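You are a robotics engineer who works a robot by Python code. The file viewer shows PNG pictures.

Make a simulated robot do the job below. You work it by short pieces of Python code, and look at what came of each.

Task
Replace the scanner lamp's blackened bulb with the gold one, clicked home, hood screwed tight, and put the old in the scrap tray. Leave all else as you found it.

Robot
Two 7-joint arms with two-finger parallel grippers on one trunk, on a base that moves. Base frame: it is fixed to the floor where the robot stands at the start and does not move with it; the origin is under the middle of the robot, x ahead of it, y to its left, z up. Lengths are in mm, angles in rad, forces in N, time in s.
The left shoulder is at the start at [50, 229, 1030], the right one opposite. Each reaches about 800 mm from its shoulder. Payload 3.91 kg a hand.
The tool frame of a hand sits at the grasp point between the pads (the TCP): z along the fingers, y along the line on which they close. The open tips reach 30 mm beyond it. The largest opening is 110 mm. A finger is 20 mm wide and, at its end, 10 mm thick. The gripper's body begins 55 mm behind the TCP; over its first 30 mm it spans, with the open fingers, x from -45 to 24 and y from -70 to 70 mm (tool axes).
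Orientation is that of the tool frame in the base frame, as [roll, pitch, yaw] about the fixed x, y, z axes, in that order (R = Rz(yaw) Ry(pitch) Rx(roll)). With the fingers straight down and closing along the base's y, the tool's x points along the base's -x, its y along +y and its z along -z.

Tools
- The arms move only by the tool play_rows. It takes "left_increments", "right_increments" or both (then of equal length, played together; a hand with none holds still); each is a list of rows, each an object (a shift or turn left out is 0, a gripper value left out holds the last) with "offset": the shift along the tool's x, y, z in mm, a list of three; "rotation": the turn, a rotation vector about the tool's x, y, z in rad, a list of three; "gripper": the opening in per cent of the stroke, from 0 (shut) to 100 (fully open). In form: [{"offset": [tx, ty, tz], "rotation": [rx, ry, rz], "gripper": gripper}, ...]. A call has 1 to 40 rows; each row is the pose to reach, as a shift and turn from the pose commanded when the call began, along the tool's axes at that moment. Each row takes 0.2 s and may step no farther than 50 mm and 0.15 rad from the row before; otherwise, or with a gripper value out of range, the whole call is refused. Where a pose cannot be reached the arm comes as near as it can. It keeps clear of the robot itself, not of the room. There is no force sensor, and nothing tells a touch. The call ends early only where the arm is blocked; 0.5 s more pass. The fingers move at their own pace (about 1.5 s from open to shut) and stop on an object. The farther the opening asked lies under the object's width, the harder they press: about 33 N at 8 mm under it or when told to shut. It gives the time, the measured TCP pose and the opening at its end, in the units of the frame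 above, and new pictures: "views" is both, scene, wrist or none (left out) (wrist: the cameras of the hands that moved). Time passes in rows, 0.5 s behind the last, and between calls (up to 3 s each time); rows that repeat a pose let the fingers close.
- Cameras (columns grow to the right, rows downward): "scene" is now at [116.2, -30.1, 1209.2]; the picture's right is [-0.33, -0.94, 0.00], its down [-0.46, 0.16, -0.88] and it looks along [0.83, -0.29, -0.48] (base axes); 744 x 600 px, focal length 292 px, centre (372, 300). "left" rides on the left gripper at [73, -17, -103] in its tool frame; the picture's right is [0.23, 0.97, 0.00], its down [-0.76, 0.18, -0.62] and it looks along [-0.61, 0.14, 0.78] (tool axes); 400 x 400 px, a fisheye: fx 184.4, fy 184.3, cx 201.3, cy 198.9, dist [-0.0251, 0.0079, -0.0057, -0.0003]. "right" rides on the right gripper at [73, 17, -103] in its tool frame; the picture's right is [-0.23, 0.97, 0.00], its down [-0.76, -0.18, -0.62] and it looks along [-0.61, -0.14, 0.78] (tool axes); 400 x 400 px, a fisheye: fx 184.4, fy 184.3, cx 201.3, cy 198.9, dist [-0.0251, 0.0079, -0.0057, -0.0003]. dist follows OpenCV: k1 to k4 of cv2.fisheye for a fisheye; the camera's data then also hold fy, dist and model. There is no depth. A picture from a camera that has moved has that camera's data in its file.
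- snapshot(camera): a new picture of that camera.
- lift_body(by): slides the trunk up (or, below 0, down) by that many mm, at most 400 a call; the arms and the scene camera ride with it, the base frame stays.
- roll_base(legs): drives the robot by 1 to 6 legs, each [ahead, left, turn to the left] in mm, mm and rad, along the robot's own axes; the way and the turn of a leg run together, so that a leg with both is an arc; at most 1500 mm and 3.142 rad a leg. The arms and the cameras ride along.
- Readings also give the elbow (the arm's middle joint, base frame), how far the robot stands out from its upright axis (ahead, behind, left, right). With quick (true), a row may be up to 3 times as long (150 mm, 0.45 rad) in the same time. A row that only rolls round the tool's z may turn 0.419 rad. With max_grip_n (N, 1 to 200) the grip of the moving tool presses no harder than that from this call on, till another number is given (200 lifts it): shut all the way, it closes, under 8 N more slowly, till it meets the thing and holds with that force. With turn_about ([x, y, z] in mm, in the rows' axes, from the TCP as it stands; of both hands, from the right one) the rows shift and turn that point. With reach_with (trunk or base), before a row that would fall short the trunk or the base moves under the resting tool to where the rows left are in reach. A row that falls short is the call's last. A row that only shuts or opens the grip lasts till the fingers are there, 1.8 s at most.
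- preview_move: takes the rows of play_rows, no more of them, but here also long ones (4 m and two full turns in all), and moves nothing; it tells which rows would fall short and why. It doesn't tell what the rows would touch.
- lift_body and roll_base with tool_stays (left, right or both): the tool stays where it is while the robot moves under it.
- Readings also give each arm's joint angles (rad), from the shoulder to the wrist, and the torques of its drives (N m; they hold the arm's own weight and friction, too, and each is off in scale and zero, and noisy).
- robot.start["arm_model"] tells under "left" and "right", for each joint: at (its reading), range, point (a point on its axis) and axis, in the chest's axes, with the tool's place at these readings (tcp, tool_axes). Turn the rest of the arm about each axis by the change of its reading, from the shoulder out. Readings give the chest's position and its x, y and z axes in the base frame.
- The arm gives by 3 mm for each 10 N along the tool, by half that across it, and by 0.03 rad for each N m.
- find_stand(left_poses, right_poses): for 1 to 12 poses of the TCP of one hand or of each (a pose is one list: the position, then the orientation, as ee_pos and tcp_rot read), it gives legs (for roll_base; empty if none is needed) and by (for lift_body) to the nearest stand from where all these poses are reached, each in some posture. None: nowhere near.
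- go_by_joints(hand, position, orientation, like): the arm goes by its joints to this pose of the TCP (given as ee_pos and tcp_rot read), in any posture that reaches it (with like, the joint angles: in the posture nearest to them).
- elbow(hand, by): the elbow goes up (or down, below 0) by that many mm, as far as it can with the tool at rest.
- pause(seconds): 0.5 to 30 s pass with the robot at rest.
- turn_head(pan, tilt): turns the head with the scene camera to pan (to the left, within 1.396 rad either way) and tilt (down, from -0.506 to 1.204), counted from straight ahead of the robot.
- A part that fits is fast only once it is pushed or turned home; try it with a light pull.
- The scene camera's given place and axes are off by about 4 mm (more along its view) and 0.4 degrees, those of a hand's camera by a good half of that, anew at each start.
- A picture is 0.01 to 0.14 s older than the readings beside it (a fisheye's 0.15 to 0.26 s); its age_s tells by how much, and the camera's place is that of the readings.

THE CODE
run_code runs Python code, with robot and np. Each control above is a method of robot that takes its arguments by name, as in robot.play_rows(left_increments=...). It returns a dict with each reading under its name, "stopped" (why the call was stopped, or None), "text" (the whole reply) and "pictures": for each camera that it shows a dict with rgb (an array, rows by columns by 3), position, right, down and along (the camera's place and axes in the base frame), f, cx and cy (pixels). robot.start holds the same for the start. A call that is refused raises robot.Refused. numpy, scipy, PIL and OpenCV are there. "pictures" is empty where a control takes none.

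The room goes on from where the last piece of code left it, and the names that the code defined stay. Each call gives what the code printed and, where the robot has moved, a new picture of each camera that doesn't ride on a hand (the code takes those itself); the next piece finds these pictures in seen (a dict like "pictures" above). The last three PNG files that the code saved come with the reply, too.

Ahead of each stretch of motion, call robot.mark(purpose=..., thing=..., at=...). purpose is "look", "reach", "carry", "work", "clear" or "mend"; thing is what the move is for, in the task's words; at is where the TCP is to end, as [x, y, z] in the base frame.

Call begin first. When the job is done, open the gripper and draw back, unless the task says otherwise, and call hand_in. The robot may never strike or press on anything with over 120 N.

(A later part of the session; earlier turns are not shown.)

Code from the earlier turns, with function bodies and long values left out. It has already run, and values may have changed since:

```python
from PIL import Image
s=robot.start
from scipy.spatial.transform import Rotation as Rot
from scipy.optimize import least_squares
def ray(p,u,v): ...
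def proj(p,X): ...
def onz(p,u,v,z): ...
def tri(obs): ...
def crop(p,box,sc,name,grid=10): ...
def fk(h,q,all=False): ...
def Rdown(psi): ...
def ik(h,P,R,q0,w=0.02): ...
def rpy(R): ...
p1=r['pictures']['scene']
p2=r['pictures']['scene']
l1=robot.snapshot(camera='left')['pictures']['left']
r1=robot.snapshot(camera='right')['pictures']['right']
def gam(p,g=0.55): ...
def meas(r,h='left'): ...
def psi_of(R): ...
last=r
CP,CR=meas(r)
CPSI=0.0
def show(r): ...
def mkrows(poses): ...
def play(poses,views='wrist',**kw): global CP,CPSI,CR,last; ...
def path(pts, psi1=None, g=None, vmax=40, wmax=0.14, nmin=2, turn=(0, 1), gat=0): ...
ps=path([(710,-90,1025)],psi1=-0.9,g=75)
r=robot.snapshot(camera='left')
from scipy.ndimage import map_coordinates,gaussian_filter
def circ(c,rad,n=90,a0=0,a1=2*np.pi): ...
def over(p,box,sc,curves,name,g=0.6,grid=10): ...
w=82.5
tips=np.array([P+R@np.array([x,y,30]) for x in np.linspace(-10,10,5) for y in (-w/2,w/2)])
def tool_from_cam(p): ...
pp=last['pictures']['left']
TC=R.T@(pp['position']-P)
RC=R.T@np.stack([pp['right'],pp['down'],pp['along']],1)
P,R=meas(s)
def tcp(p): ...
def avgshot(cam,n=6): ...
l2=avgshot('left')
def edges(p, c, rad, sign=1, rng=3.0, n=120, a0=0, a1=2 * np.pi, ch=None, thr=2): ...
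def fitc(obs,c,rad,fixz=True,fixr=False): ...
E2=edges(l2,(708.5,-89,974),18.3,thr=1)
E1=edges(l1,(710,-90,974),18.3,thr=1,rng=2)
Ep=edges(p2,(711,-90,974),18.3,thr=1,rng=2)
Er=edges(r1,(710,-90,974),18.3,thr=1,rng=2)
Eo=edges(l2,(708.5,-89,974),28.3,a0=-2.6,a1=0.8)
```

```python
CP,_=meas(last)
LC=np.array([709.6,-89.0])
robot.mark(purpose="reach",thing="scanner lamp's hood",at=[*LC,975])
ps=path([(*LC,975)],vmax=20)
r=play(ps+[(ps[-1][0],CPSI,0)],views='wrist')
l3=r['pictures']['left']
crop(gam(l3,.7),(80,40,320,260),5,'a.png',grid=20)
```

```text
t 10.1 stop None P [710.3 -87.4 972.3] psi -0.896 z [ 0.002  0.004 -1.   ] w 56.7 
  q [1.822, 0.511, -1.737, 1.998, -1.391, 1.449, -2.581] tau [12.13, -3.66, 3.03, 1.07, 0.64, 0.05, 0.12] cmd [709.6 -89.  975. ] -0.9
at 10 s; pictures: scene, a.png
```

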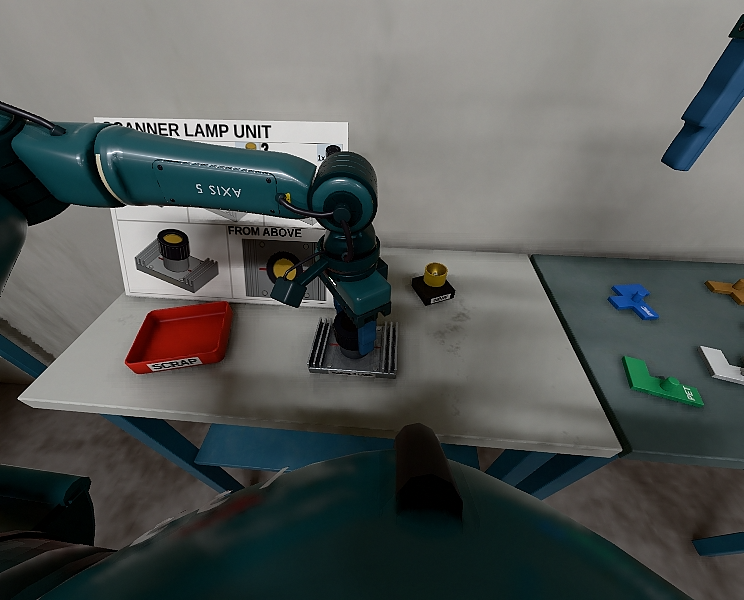

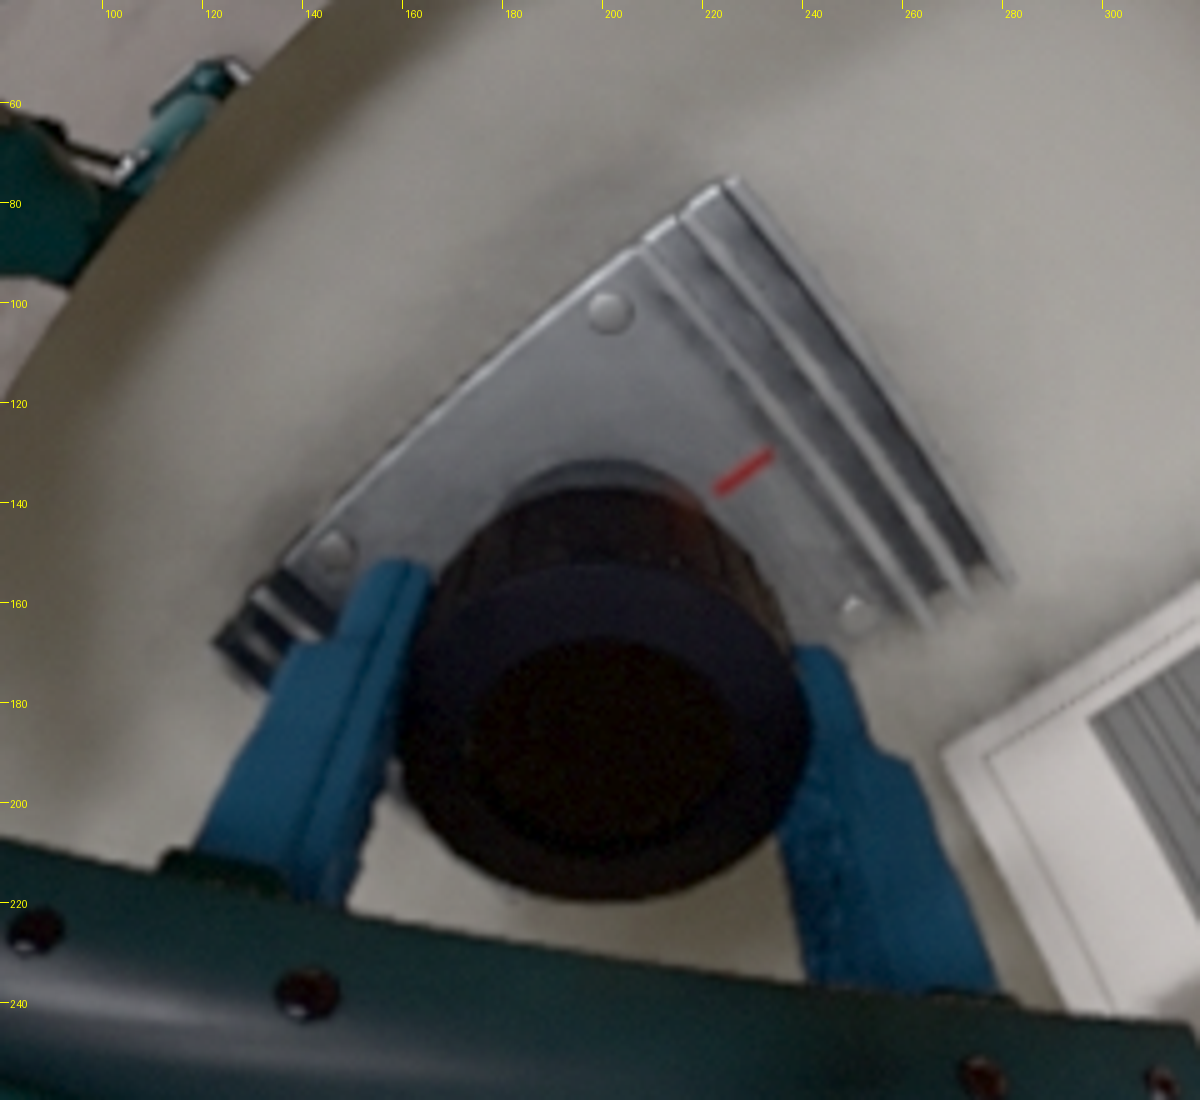

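```python
l3=avgshot('left');P,R=tcp(l3);print(P)
E3=edges(l3,(709.5,-89,972.5),18.8,thr=.7,rng=4)
for z in (971,972,973,974):
    x=fitc([(l3,E3)],(710,-90,z),18);print(z,x,R.T@(np.array([*x[0][:2],z])-P), fitc([(l2,E2)],(710,-90,z),18))
print(tri([(l2,201.5,92.3),(l3,201,102)]),tri([(l2,158.8,128.8),(l3,146.3,150)]),tri([(l2,227,113.5),(l3,234,129.8)]))
def turn(dpsi,dz=0,step=0.3,g=None,ease=True):
    n=max(2,int(np.ceil(abs(dpsi)/step)));t=np.arange(1,n+1)/n
    if ease:
        n+=1;v=np.ones(n);v[0]=v[-1]=.5;t=np.cumsum(v)/v.sum()
    return [(CP+np.array([0,0,dz*u]),CPSI+dpsi*u,g) for u in t]
robot.mark(purpose="work",thing="unscrew the hood",at=[*LC,975])
r=play(turn(0.45,0.2,step=.15))
l4=avgshot('left')
crop(gam(l4,.7),(80,40,320,260),5,'a.png',grid=20)
```

```text
[710.957 -89.221 971.361]
971 (array([711.33, -90.62, 971.  ,  19.18]), 0.13, 111) [-1.327 -0.585  0.355] (array([710.13, -89.27, 970.97,  19.13]), 0.09, 120)
972 (array([710.75, -90.17, 972.  ,  19.  ]), 0.13, 111) [-0.61  -0.752 -0.644] (array([709.78, -88.99, 972.  ,  19.01]), 0.09, 120)
973 (array([710.18, -89.71, 973.  ,  18.82]), 0.13, 111) [ 0.109 -0.905 -1.642] (array([709.42, -88.71, 972.93,  18.9 ]), 0.09, 120)
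974 (array([709.61, -89.26, 973.72,  18.63]), 0.13, 111) [ 0.819 -1.064 -2.641] (array([709.07, -88.43, 973.95,  18.78]), 0.09, 120)
(array([667.117, -54.472, 943.609]), [array([-0.1, -0. ]), array([0.1, 0. ])]) (array([ 670.647, -119.634,  927.171]), [array([0.3, 0.1]), array([-0.4, -0.2])]) (array([706.133, -48.503, 921.978]), [array([-0.3,  0.1]), array([ 0.5, -0.2])])
t 11.3 stop None P [710.4 -87.3 972.4] psi -0.455 z [ 0.002  0.003 -1.   ] w 56.7 
  q [1.847, 0.508, -1.763, 1.997, -1.377, 1.428, -2.147] tau [11.67, -4.56, 2.24, 1.63, 0.99, 0.16, 0.26] cmd [709.6 -89.  975.2] -0.45
at 11 s; pictures: scene, a.png
```

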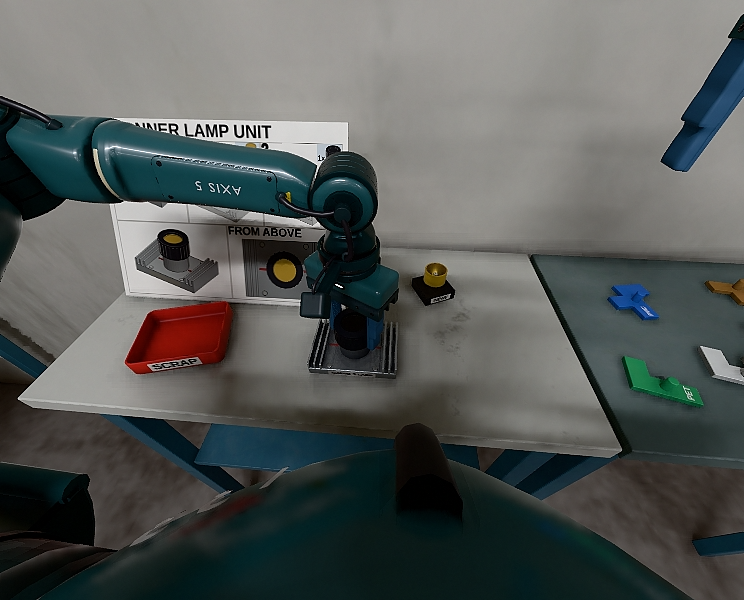

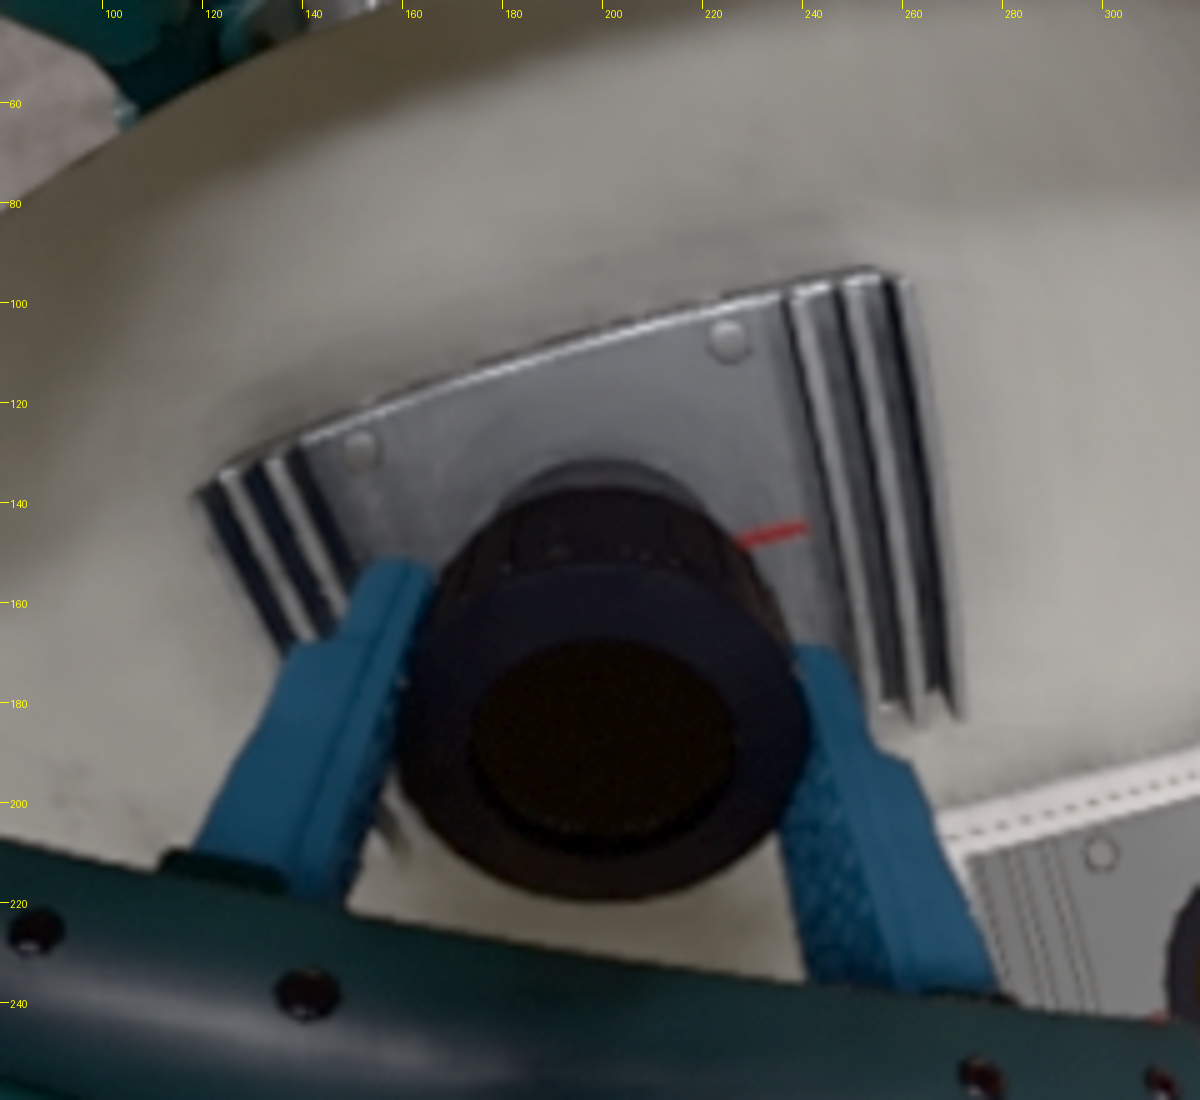

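```python
ps=turn(2.75,1.8,step=.36)
print(robot.preview_move(left_increments=mkrows(ps))['text'])
r=play(ps)
l5=avgshot('left');print(tcp(l4)[0],tcp(l5)[0])
crop(gam(l5,.7),(80,40,320,260),5,'a.png',grid=20)
```

```text
every row is in reach
t 13.6 stop None P [708.6 -87.7 972.7] psi 2.300 z [-0.005 -0.003 -1.   ] w 56.7 
  q [2.035, 0.466, -1.962, 1.997, -1.244, 1.257, 0.553] tau [11.58, -3.83, 2.13, 0.81, 0.44, -0.14, 0.2] cmd [709.6 -89.  977. ] 2.3
[710.181 -88.829 971.755] [710.062 -86.619 972.719]
at 14 s; pictures: scene, a.png
```

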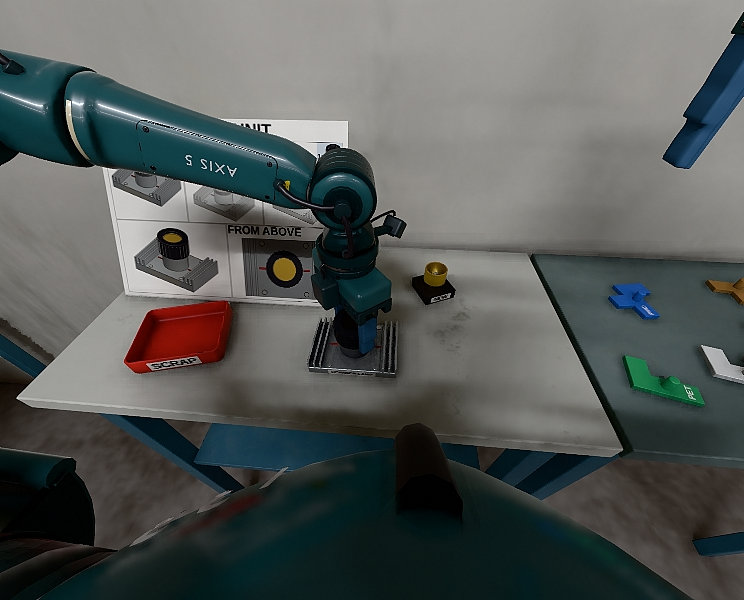

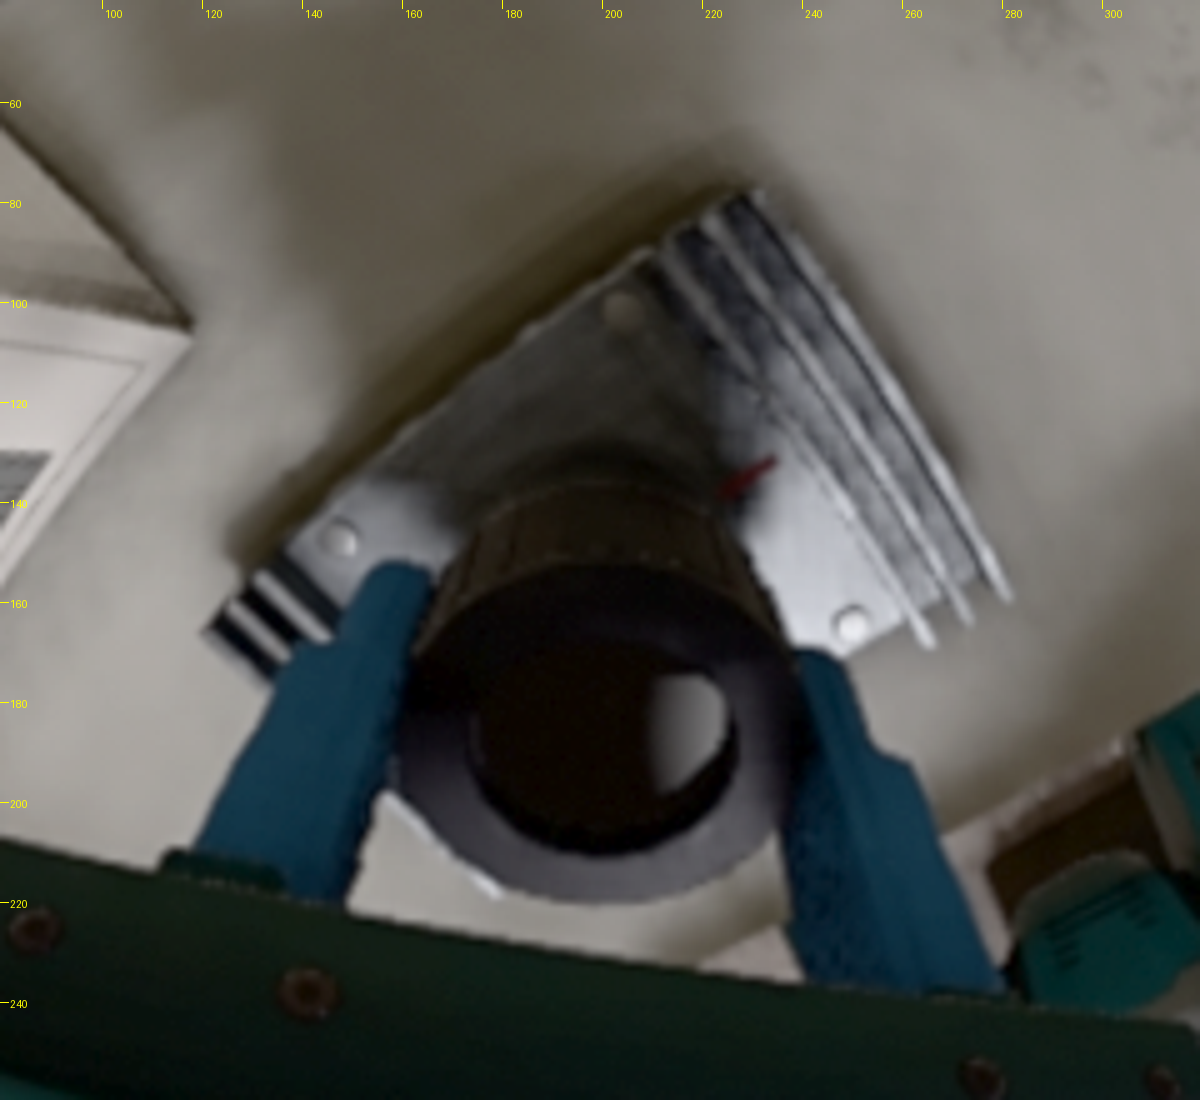

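```python
ps=turn(2.45,2.0,step=.36)
print(robot.preview_move(left_increments=mkrows(ps))['text'])
r=play(ps)
l6=avgshot('left');print(tcp(l6)[0])
crop(gam(l6,.7),(80,40,320,260),5,'a.png',grid=20)
p3=avgshot('scene');crop(gam(p3),(300,290,405,385),10,'b.png')
```

```text
every row is in reach
t 15.5 stop None P [710.  -87.5 973.5] psi -1.533 z [ 0.006 -0.002 -1.   ] w 56.7 
  q [2.311, 0.309, -2.269, 2.002, -1.004, 0.976, 2.869] tau [12.17, -1.51, 1.51, -0.55, 0.76, 1.06, 0.15] cmd [709.6 -89.  979. ] 4.75
[709.92  -89.663 973.194]
at 15 s; pictures: scene, a.png, b.png
```

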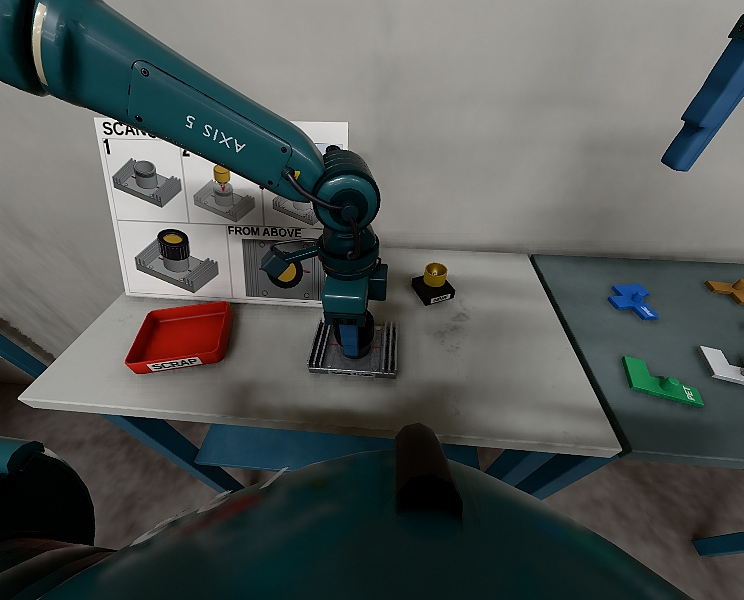

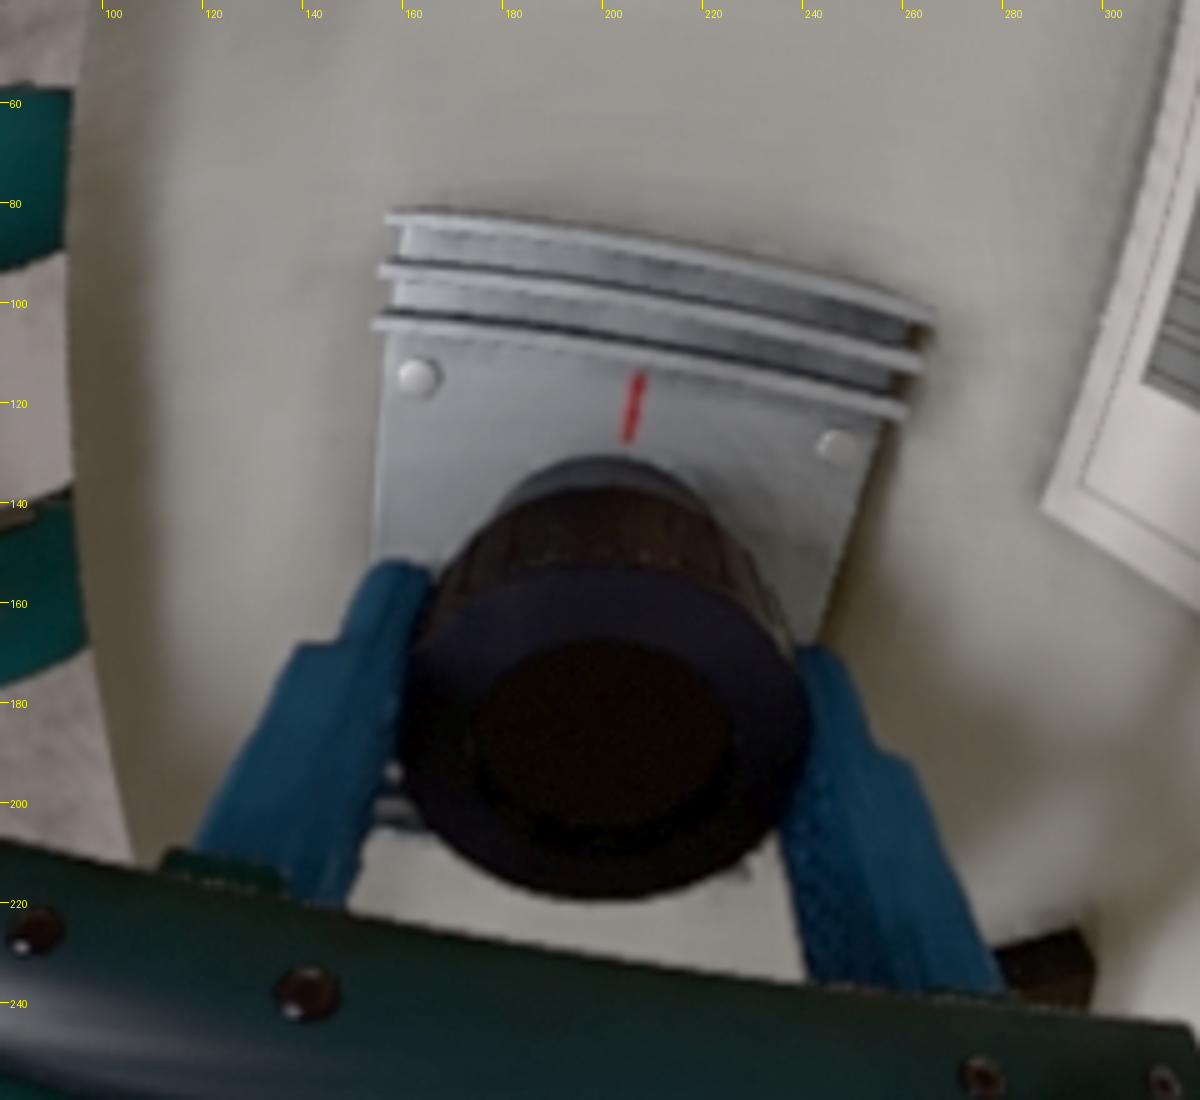

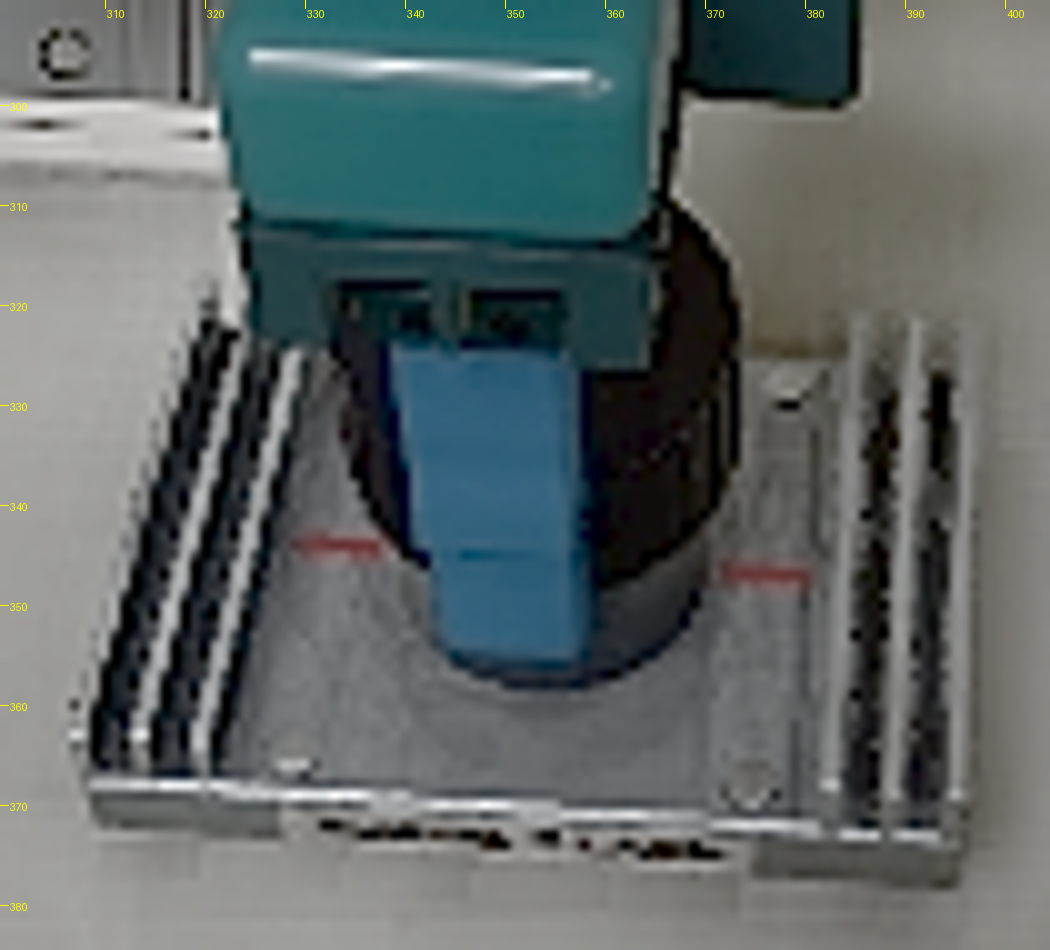

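```python
r=play([(CP+[0,0,2],CPSI,None),(CP+[0,0,4],CPSI,None)])
l7=avgshot('left');print(tcp(l7)[0])
A=crop(gam(l6,.7),(140,70,270,230),5,None);B=crop(gam(l7,.7),(140,70,270,230),5,None)
Image.fromarray(np.hstack([np.array(A),np.array(B)])).save('a.png')
```

```text
t 15.9 stop None P [710.  -87.5 973.5] psi -1.531 z [ 0.006 -0.002 -1.   ] w 56.7 
  q [2.313, 0.309, -2.269, 2.004, -1.002, 0.976, 2.871] tau [14.63, 0.95, 2.53, -0.92, 0.71, 1.42, 0.12] cmd [709.6 -89.  983. ] 4.75
[709.902 -89.674 973.199]
at 16 s; pictures: scene, a.png
```

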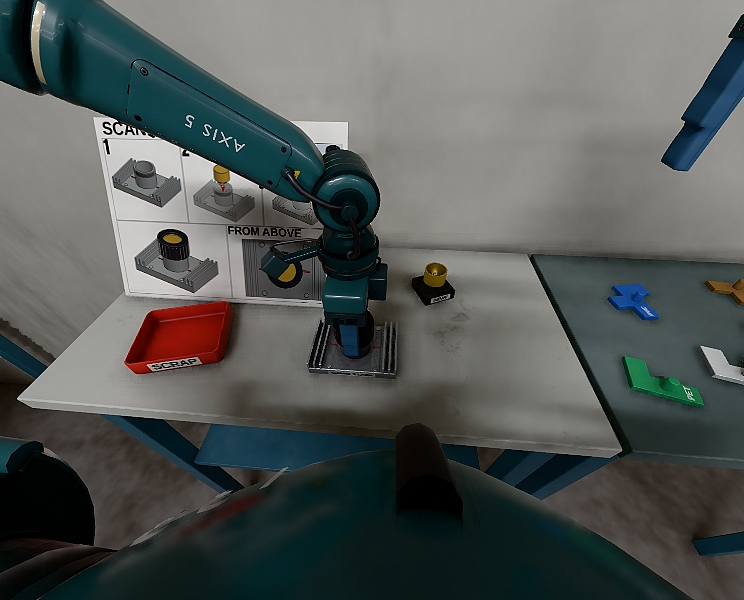

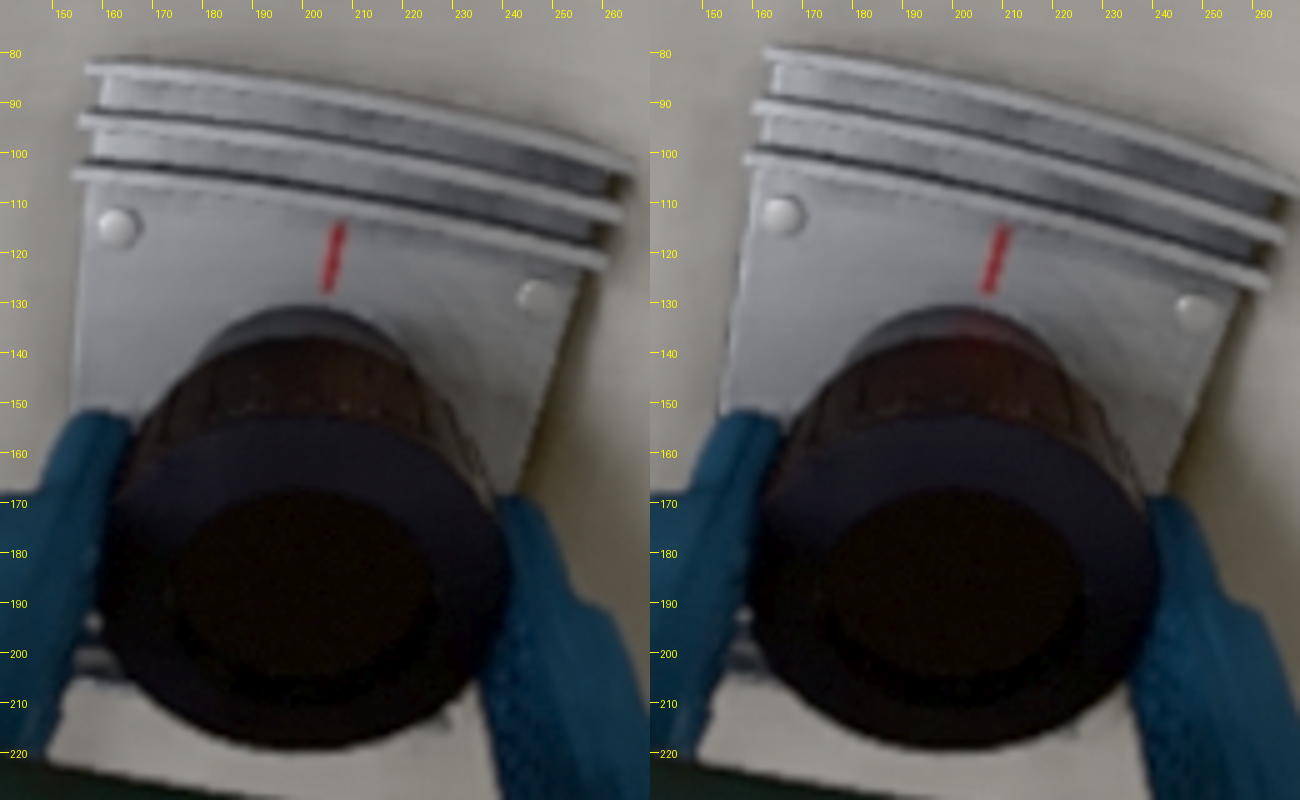

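```python
l7=avgshot('left');print(tcp(l7)[0])
robot.mark(purpose="work",thing="unscrew the hood",at=[*LC,978])
ps=[(CP,CPSI,62)]+turn(-5.6,-1.5,step=.41)
ps+=[(ps[-1][0],ps[-1][1],0)]
print(len(ps),robot.preview_move(left_increments=mkrows(ps))['text'])
r=play(ps)
l8=avgshot('left');print(tcp(l8)[0])
crop(gam(l8,.7),(80,40,320,260),5,'a.png',grid=20)
```

```text
[709.902 -89.674 973.199]
17 every row is in reach
t 20.8 stop None P [709.1 -87.  978.1] psi -0.848 z [ 0.002  0.002 -1.   ] w 56.7 
  q [1.815, 0.517, -1.709, 1.998, -1.386, 1.473, -2.532] tau [11.09, -5.03, 2.91, 1.58, 0.97, -0.57, 0.18] cmd [709.6 -89.  981.5] -0.85
[709.113 -87.279 975.89 ]
at 21 s; pictures: scene, a.png
```

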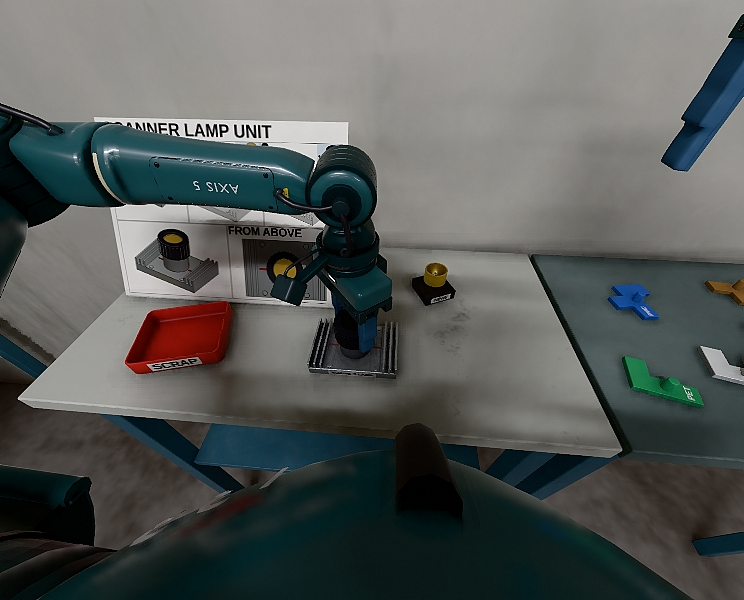

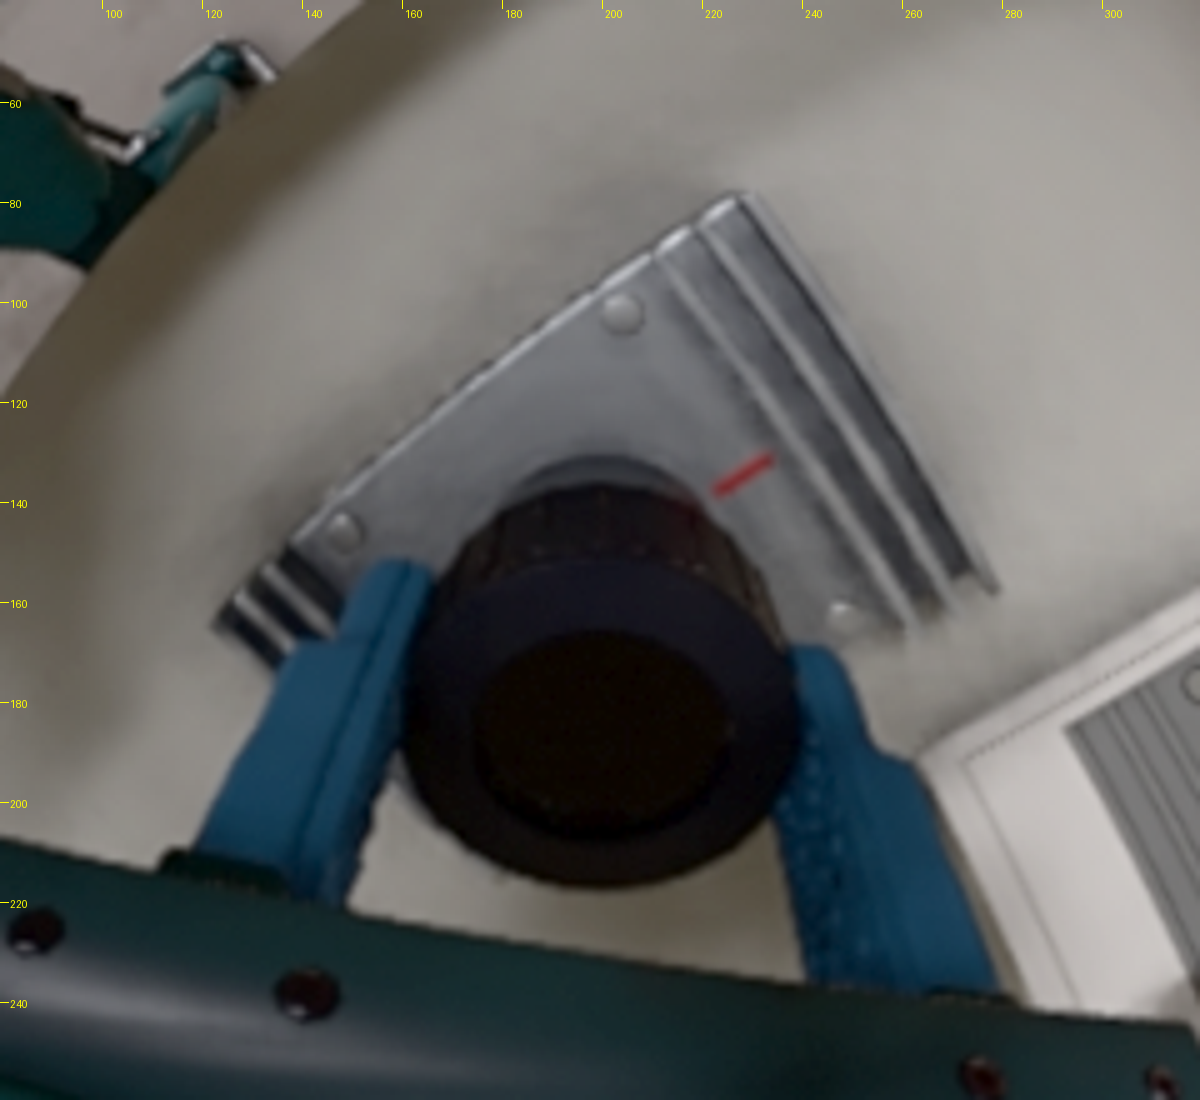

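```python
tot=5.65
r=play(turn(2.0,4.5,step=.4));tot+=2
z=r['left_ee_pos'][2];print(tot,z,CP[2]-z)
if CP[2]-z>5.5:
    r=play(turn(1.8,0.7,step=.4));tot+=1.8
    z=r['left_ee_pos'][2];print(tot,z,CP[2]-z)
l9=avgshot('left');print(tcp(l9)[0])
crop(gam(l9,.7),(80,40,320,260),5,'a.png',grid=20)
```

```text
t 22.6 stop None P [710.5 -89.2 978.4] psi 1.153 z [-0.002 -0.    -1.   ] w 56.7 
  q [1.943, 0.494, -1.843, 1.997, -1.306, 1.361, -0.559] tau [13.84, -3.07, 3.97, 0.94, 1.24, 0.36, 0.22] cmd [709.6 -89.  986. ] 1.15
7.65 978.4 7.600000000000023
t 24.1 stop None P [709.4 -88.  979.2] psi 2.954 z [ 0.001 -0.002 -1.   ] w 56.7 
  q [2.107, 0.44, -2.026, 1.998, -1.196, 1.203, 1.185] tau [13.79, -3.29, 3.86, 1.2, 1.39, 0.42, 0.21] cmd [709.6 -89.  986.7] 2.95
9.450000000000001 979.2 7.5
[710.332 -87.963 978.881]
at 24 s; pictures: scene, a.png
```

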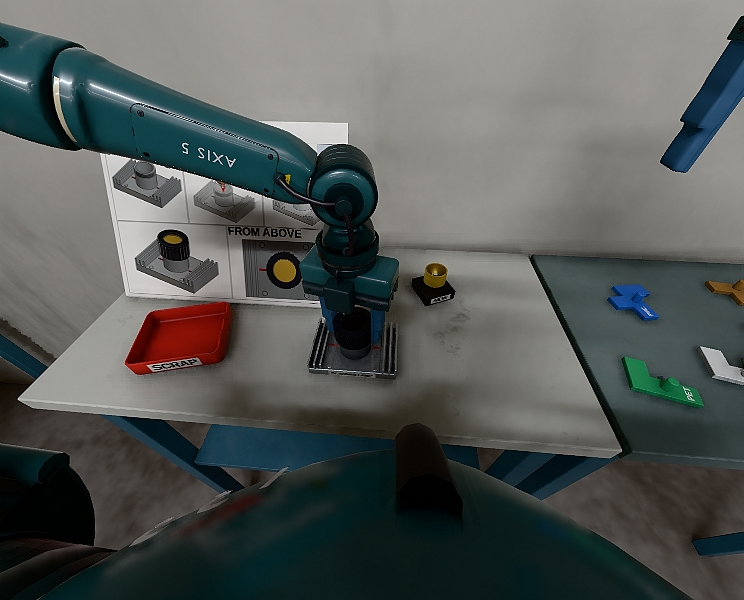

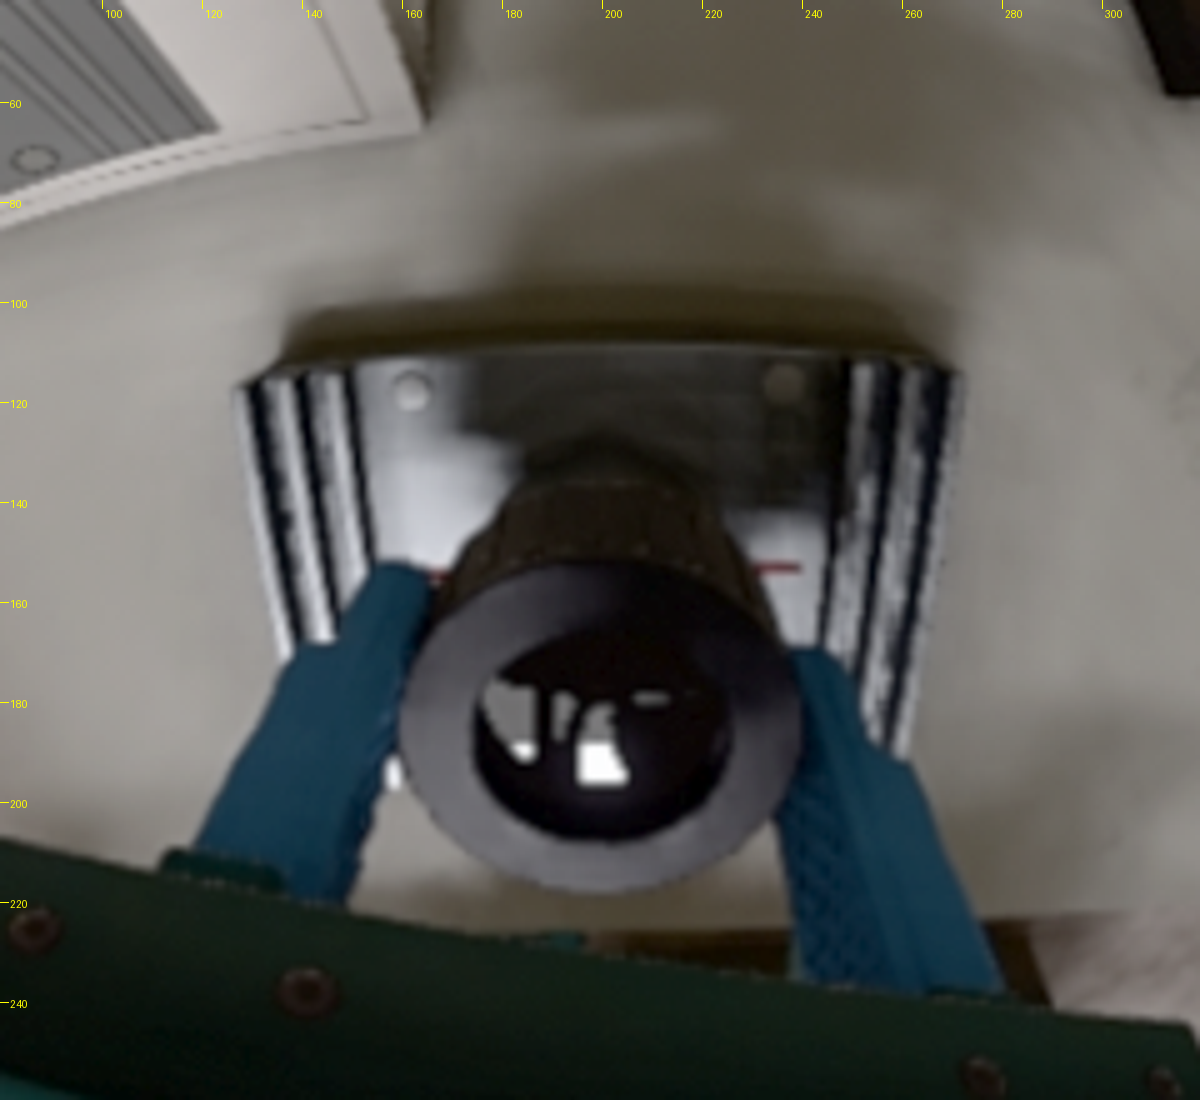

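```python
l9=avgshot('left')
r=play(turn(1.8,0.6,step=.4));tot+=1.8
z=r['left_ee_pos'][2];print(tot,z,CP[2]-z)
l10=avgshot('left');print(tcp(l10)[0])
crop(gam(l10,.7),(80,40,320,260),5,'a.png',grid=20)
```

```text
t 25.7 stop None P [710.2 -87.2 980.3] psi -1.534 z [ 0.005  0.001 -1.   ] w 56.7 
  q [2.323, 0.312, -2.262, 2.0, -0.99, 0.995, 2.861] tau [13.52, -2.21, 3.18, -0.58, 1.01, -0.05, 0.16] cmd [709.6 -89.  987.3] 4.75
11.250000000000002 980.3 7.000000000000114
[709.248 -87.421 978.801]
at 26 s; pictures: scene, a.png
```

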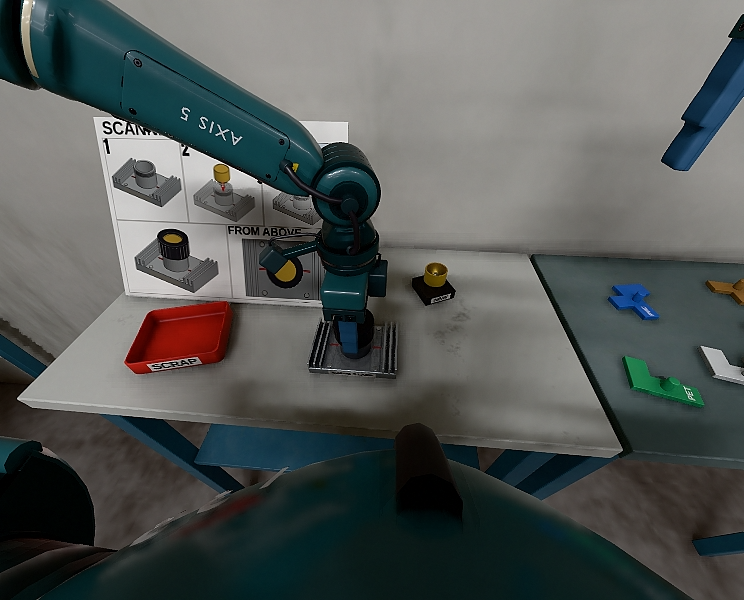

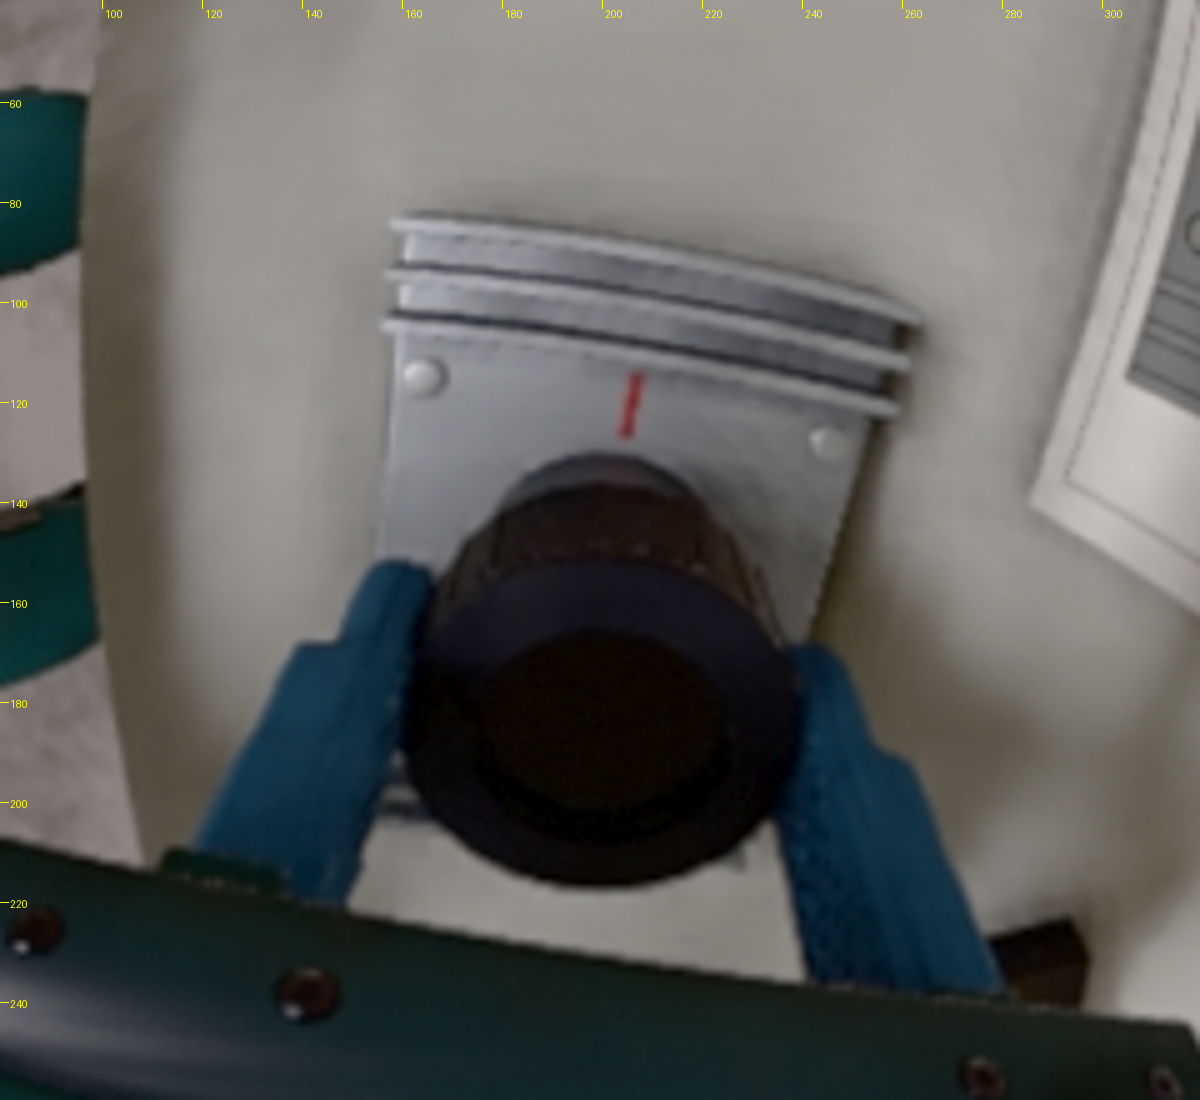

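```python
l10=avgshot('left')
ps=[(CP+[0,0,-2],CPSI,None),(CP+[0,0,-2],CPSI,62)]
ps=[(CP,CPSI,62)]+turn(-5.6,-3.3,step=.41)
ps+=[(ps[-1][0],ps[-1][1],0)]
r=play(ps)
z0=r['left_ee_pos'][2];b=CP[2]-z0
for d,dz in ((1.9,4.6),(1.85,.6),(1.85,.6)):
    r=play(turn(d,dz,step=.4));tot+=d
    z=r['left_ee_pos'][2];print(tot,z,CP[2]-z,b)
    if CP[2]-z<5.3: break
l11=avgshot('left');print(tcp(l11)[0])
crop(gam(l11,.7),(80,40,320,260),5,'a.png',grid=20)
```

```text
t 30.5 stop None P [709.  -88.  979.6] psi -0.854 z [ 0.006  0.    -1.   ] w 57.1 
  q [1.817, 0.518, -1.702, 1.998, -1.386, 1.477, -2.539] tau [11.77, -3.17, 2.53, 1.26, 0.7, -0.12, 0.18] cmd [709.6 -89.  984. ] -0.85
t 32.2 stop None P [709.  -87.8 981.7] psi 1.050 z [-0.004  0.007 -1.   ] w 57.1 
  q [1.95, 0.494, -1.834, 1.99, -1.293, 1.375, -0.668] tau [13.35, -2.19, 3.67, 0.41, 0.79, 0.23, 0.2] cmd [709.6 -89.  988.6] 1.05
13.150000000000002 981.7 6.900000000000091 4.400000000000091
t 33.7 stop None P [710.2 -88.3 980.6] psi 2.902 z [-0.001 -0.005 -1.   ] w 57.1 
  q [2.107, 0.449, -2.007, 1.995, -1.185, 1.223, 1.127] tau [13.93, -2.01, 3.53, 0.53, 1.0, 0.36, 0.18] cmd [709.6 -89.  989.2] 2.9
15.000000000000002 980.6 8.600000000000136 4.400000000000091
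t 35.3 stop None P [709.1 -88.1 982. ] psi -1.531 z [ 0.004 -0.001 -1.   ] w 57.1 
  q [2.328, 0.319, -2.257, 1.998, -0.983, 1.0, 2.859] tau [13.52, -1.39, 2.58, -0.49, 0.99, 0.66, 0.19] cmd [709.6 -89.  989.8] 4.75
16.85 982.0 7.800000000000182 4.400000000000091
[709.83  -88.016 980.953]
at 35 s; pictures: scene, a.png
```

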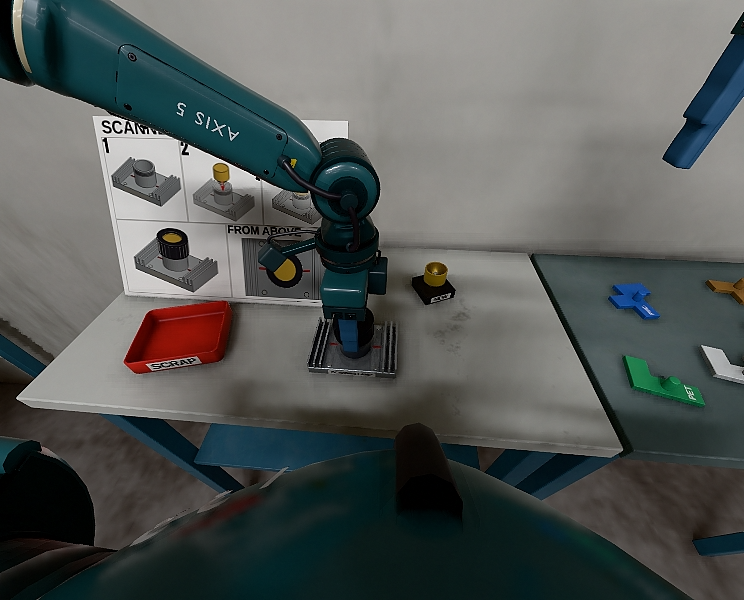

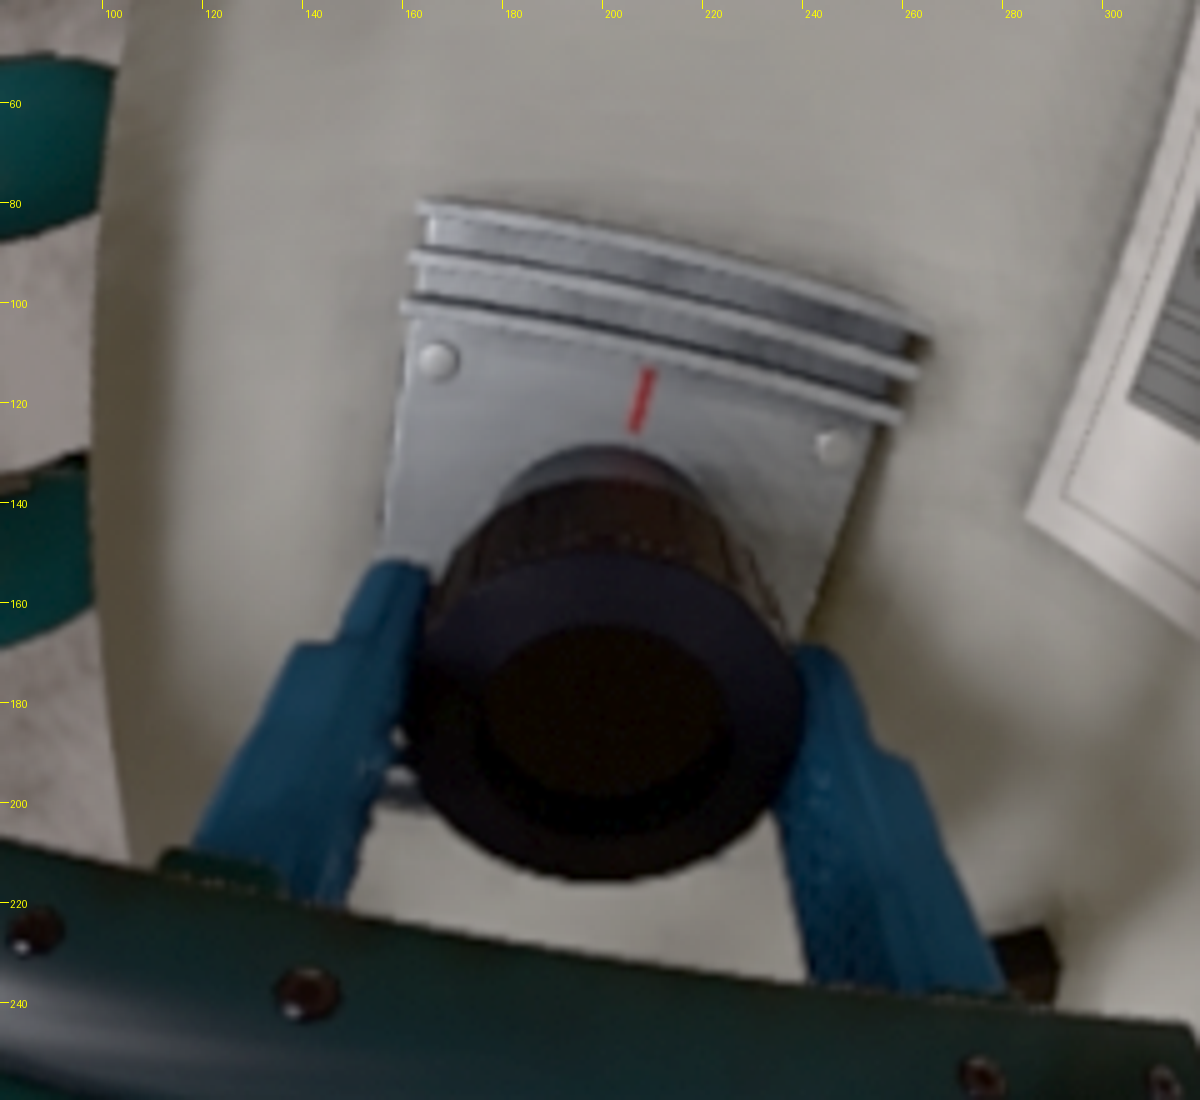

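```python
l11=avgshot('left')
def Lw(x,y,z,yaw=0.04,c=None):
    c=LC if c is None else c
    return np.array([c[0]+x*np.cos(yaw)-y*np.sin(yaw),c[1]+x*np.sin(yaw)+y*np.cos(yaw),z])
views=dict(l2=l2,l3=l3,l7=l7,l8=l8,l9=l9,l10=l10,l11=l11)
for z in (912,915):
  print(z,[onz(l7,u,v,z).round(1) for u,v in [(165.8,112.8),(248,131.8),(210,114.5),(207.3,128.3)]],[onz(l9,u,v,z).round(1) for u,v in [(162,117.8),(236.5,116.3)]],[onz(l3,u,v,z).round(1) for u,v in [(201,102),(146.3,150),(250.5,162.3),(234,130),(222.7,138)]])
ims=[]
for k,p in views.items():
    cs=[circ(Lw(sx*37.5,sy*33,915),4,16) for sx in (-1,1) for sy in (-1,1)]+[np.array([Lw(0,y,913) for y in (-40,-26,26,40)])]
    ims.append(np.array(over(p,(130,75,270,185),4,cs,None,grid=20)))
ims.append(ims[0]*0)
ims.append(ims[0]*0)
Image.fromarray(np.vstack([np.hstack(ims[i:i+3]) for i in (0,3,6)])).save('a.png')
```

```text
912 [array([668.4, -57.7, 912. ]), array([746.2, -54.9, 912. ]), array([707.2, -49.7, 912. ]), array([708.6, -63.2, 912. ])] [array([745., -50., 912.]), array([ 749.2, -119.6,  912. ])] [array([670.7, -57.3, 912. ]), array([ 673. , -127.3,  912. ]), array([748.4, -54.4, 912. ]), array([709.7, -49.4, 912. ]), array([710.1, -62.6, 912. ])]
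915 [array([668.8, -56.9, 915. ]), array([745.2, -54.2, 915. ]), array([706.9, -49.1, 915. ]), array([708.3, -62.4, 915. ])] [array([745.7, -50.6, 915. ]), array([ 749.8, -119. ,  915. ])] [array([670.4, -57. , 915. ]), array([ 672.6, -125.8,  915. ]), array([746.6, -54.2, 915. ]), array([708.7, -49.3, 915. ]), array([709. , -62.2, 915. ])]
at 35 s; pictures: a.png
```

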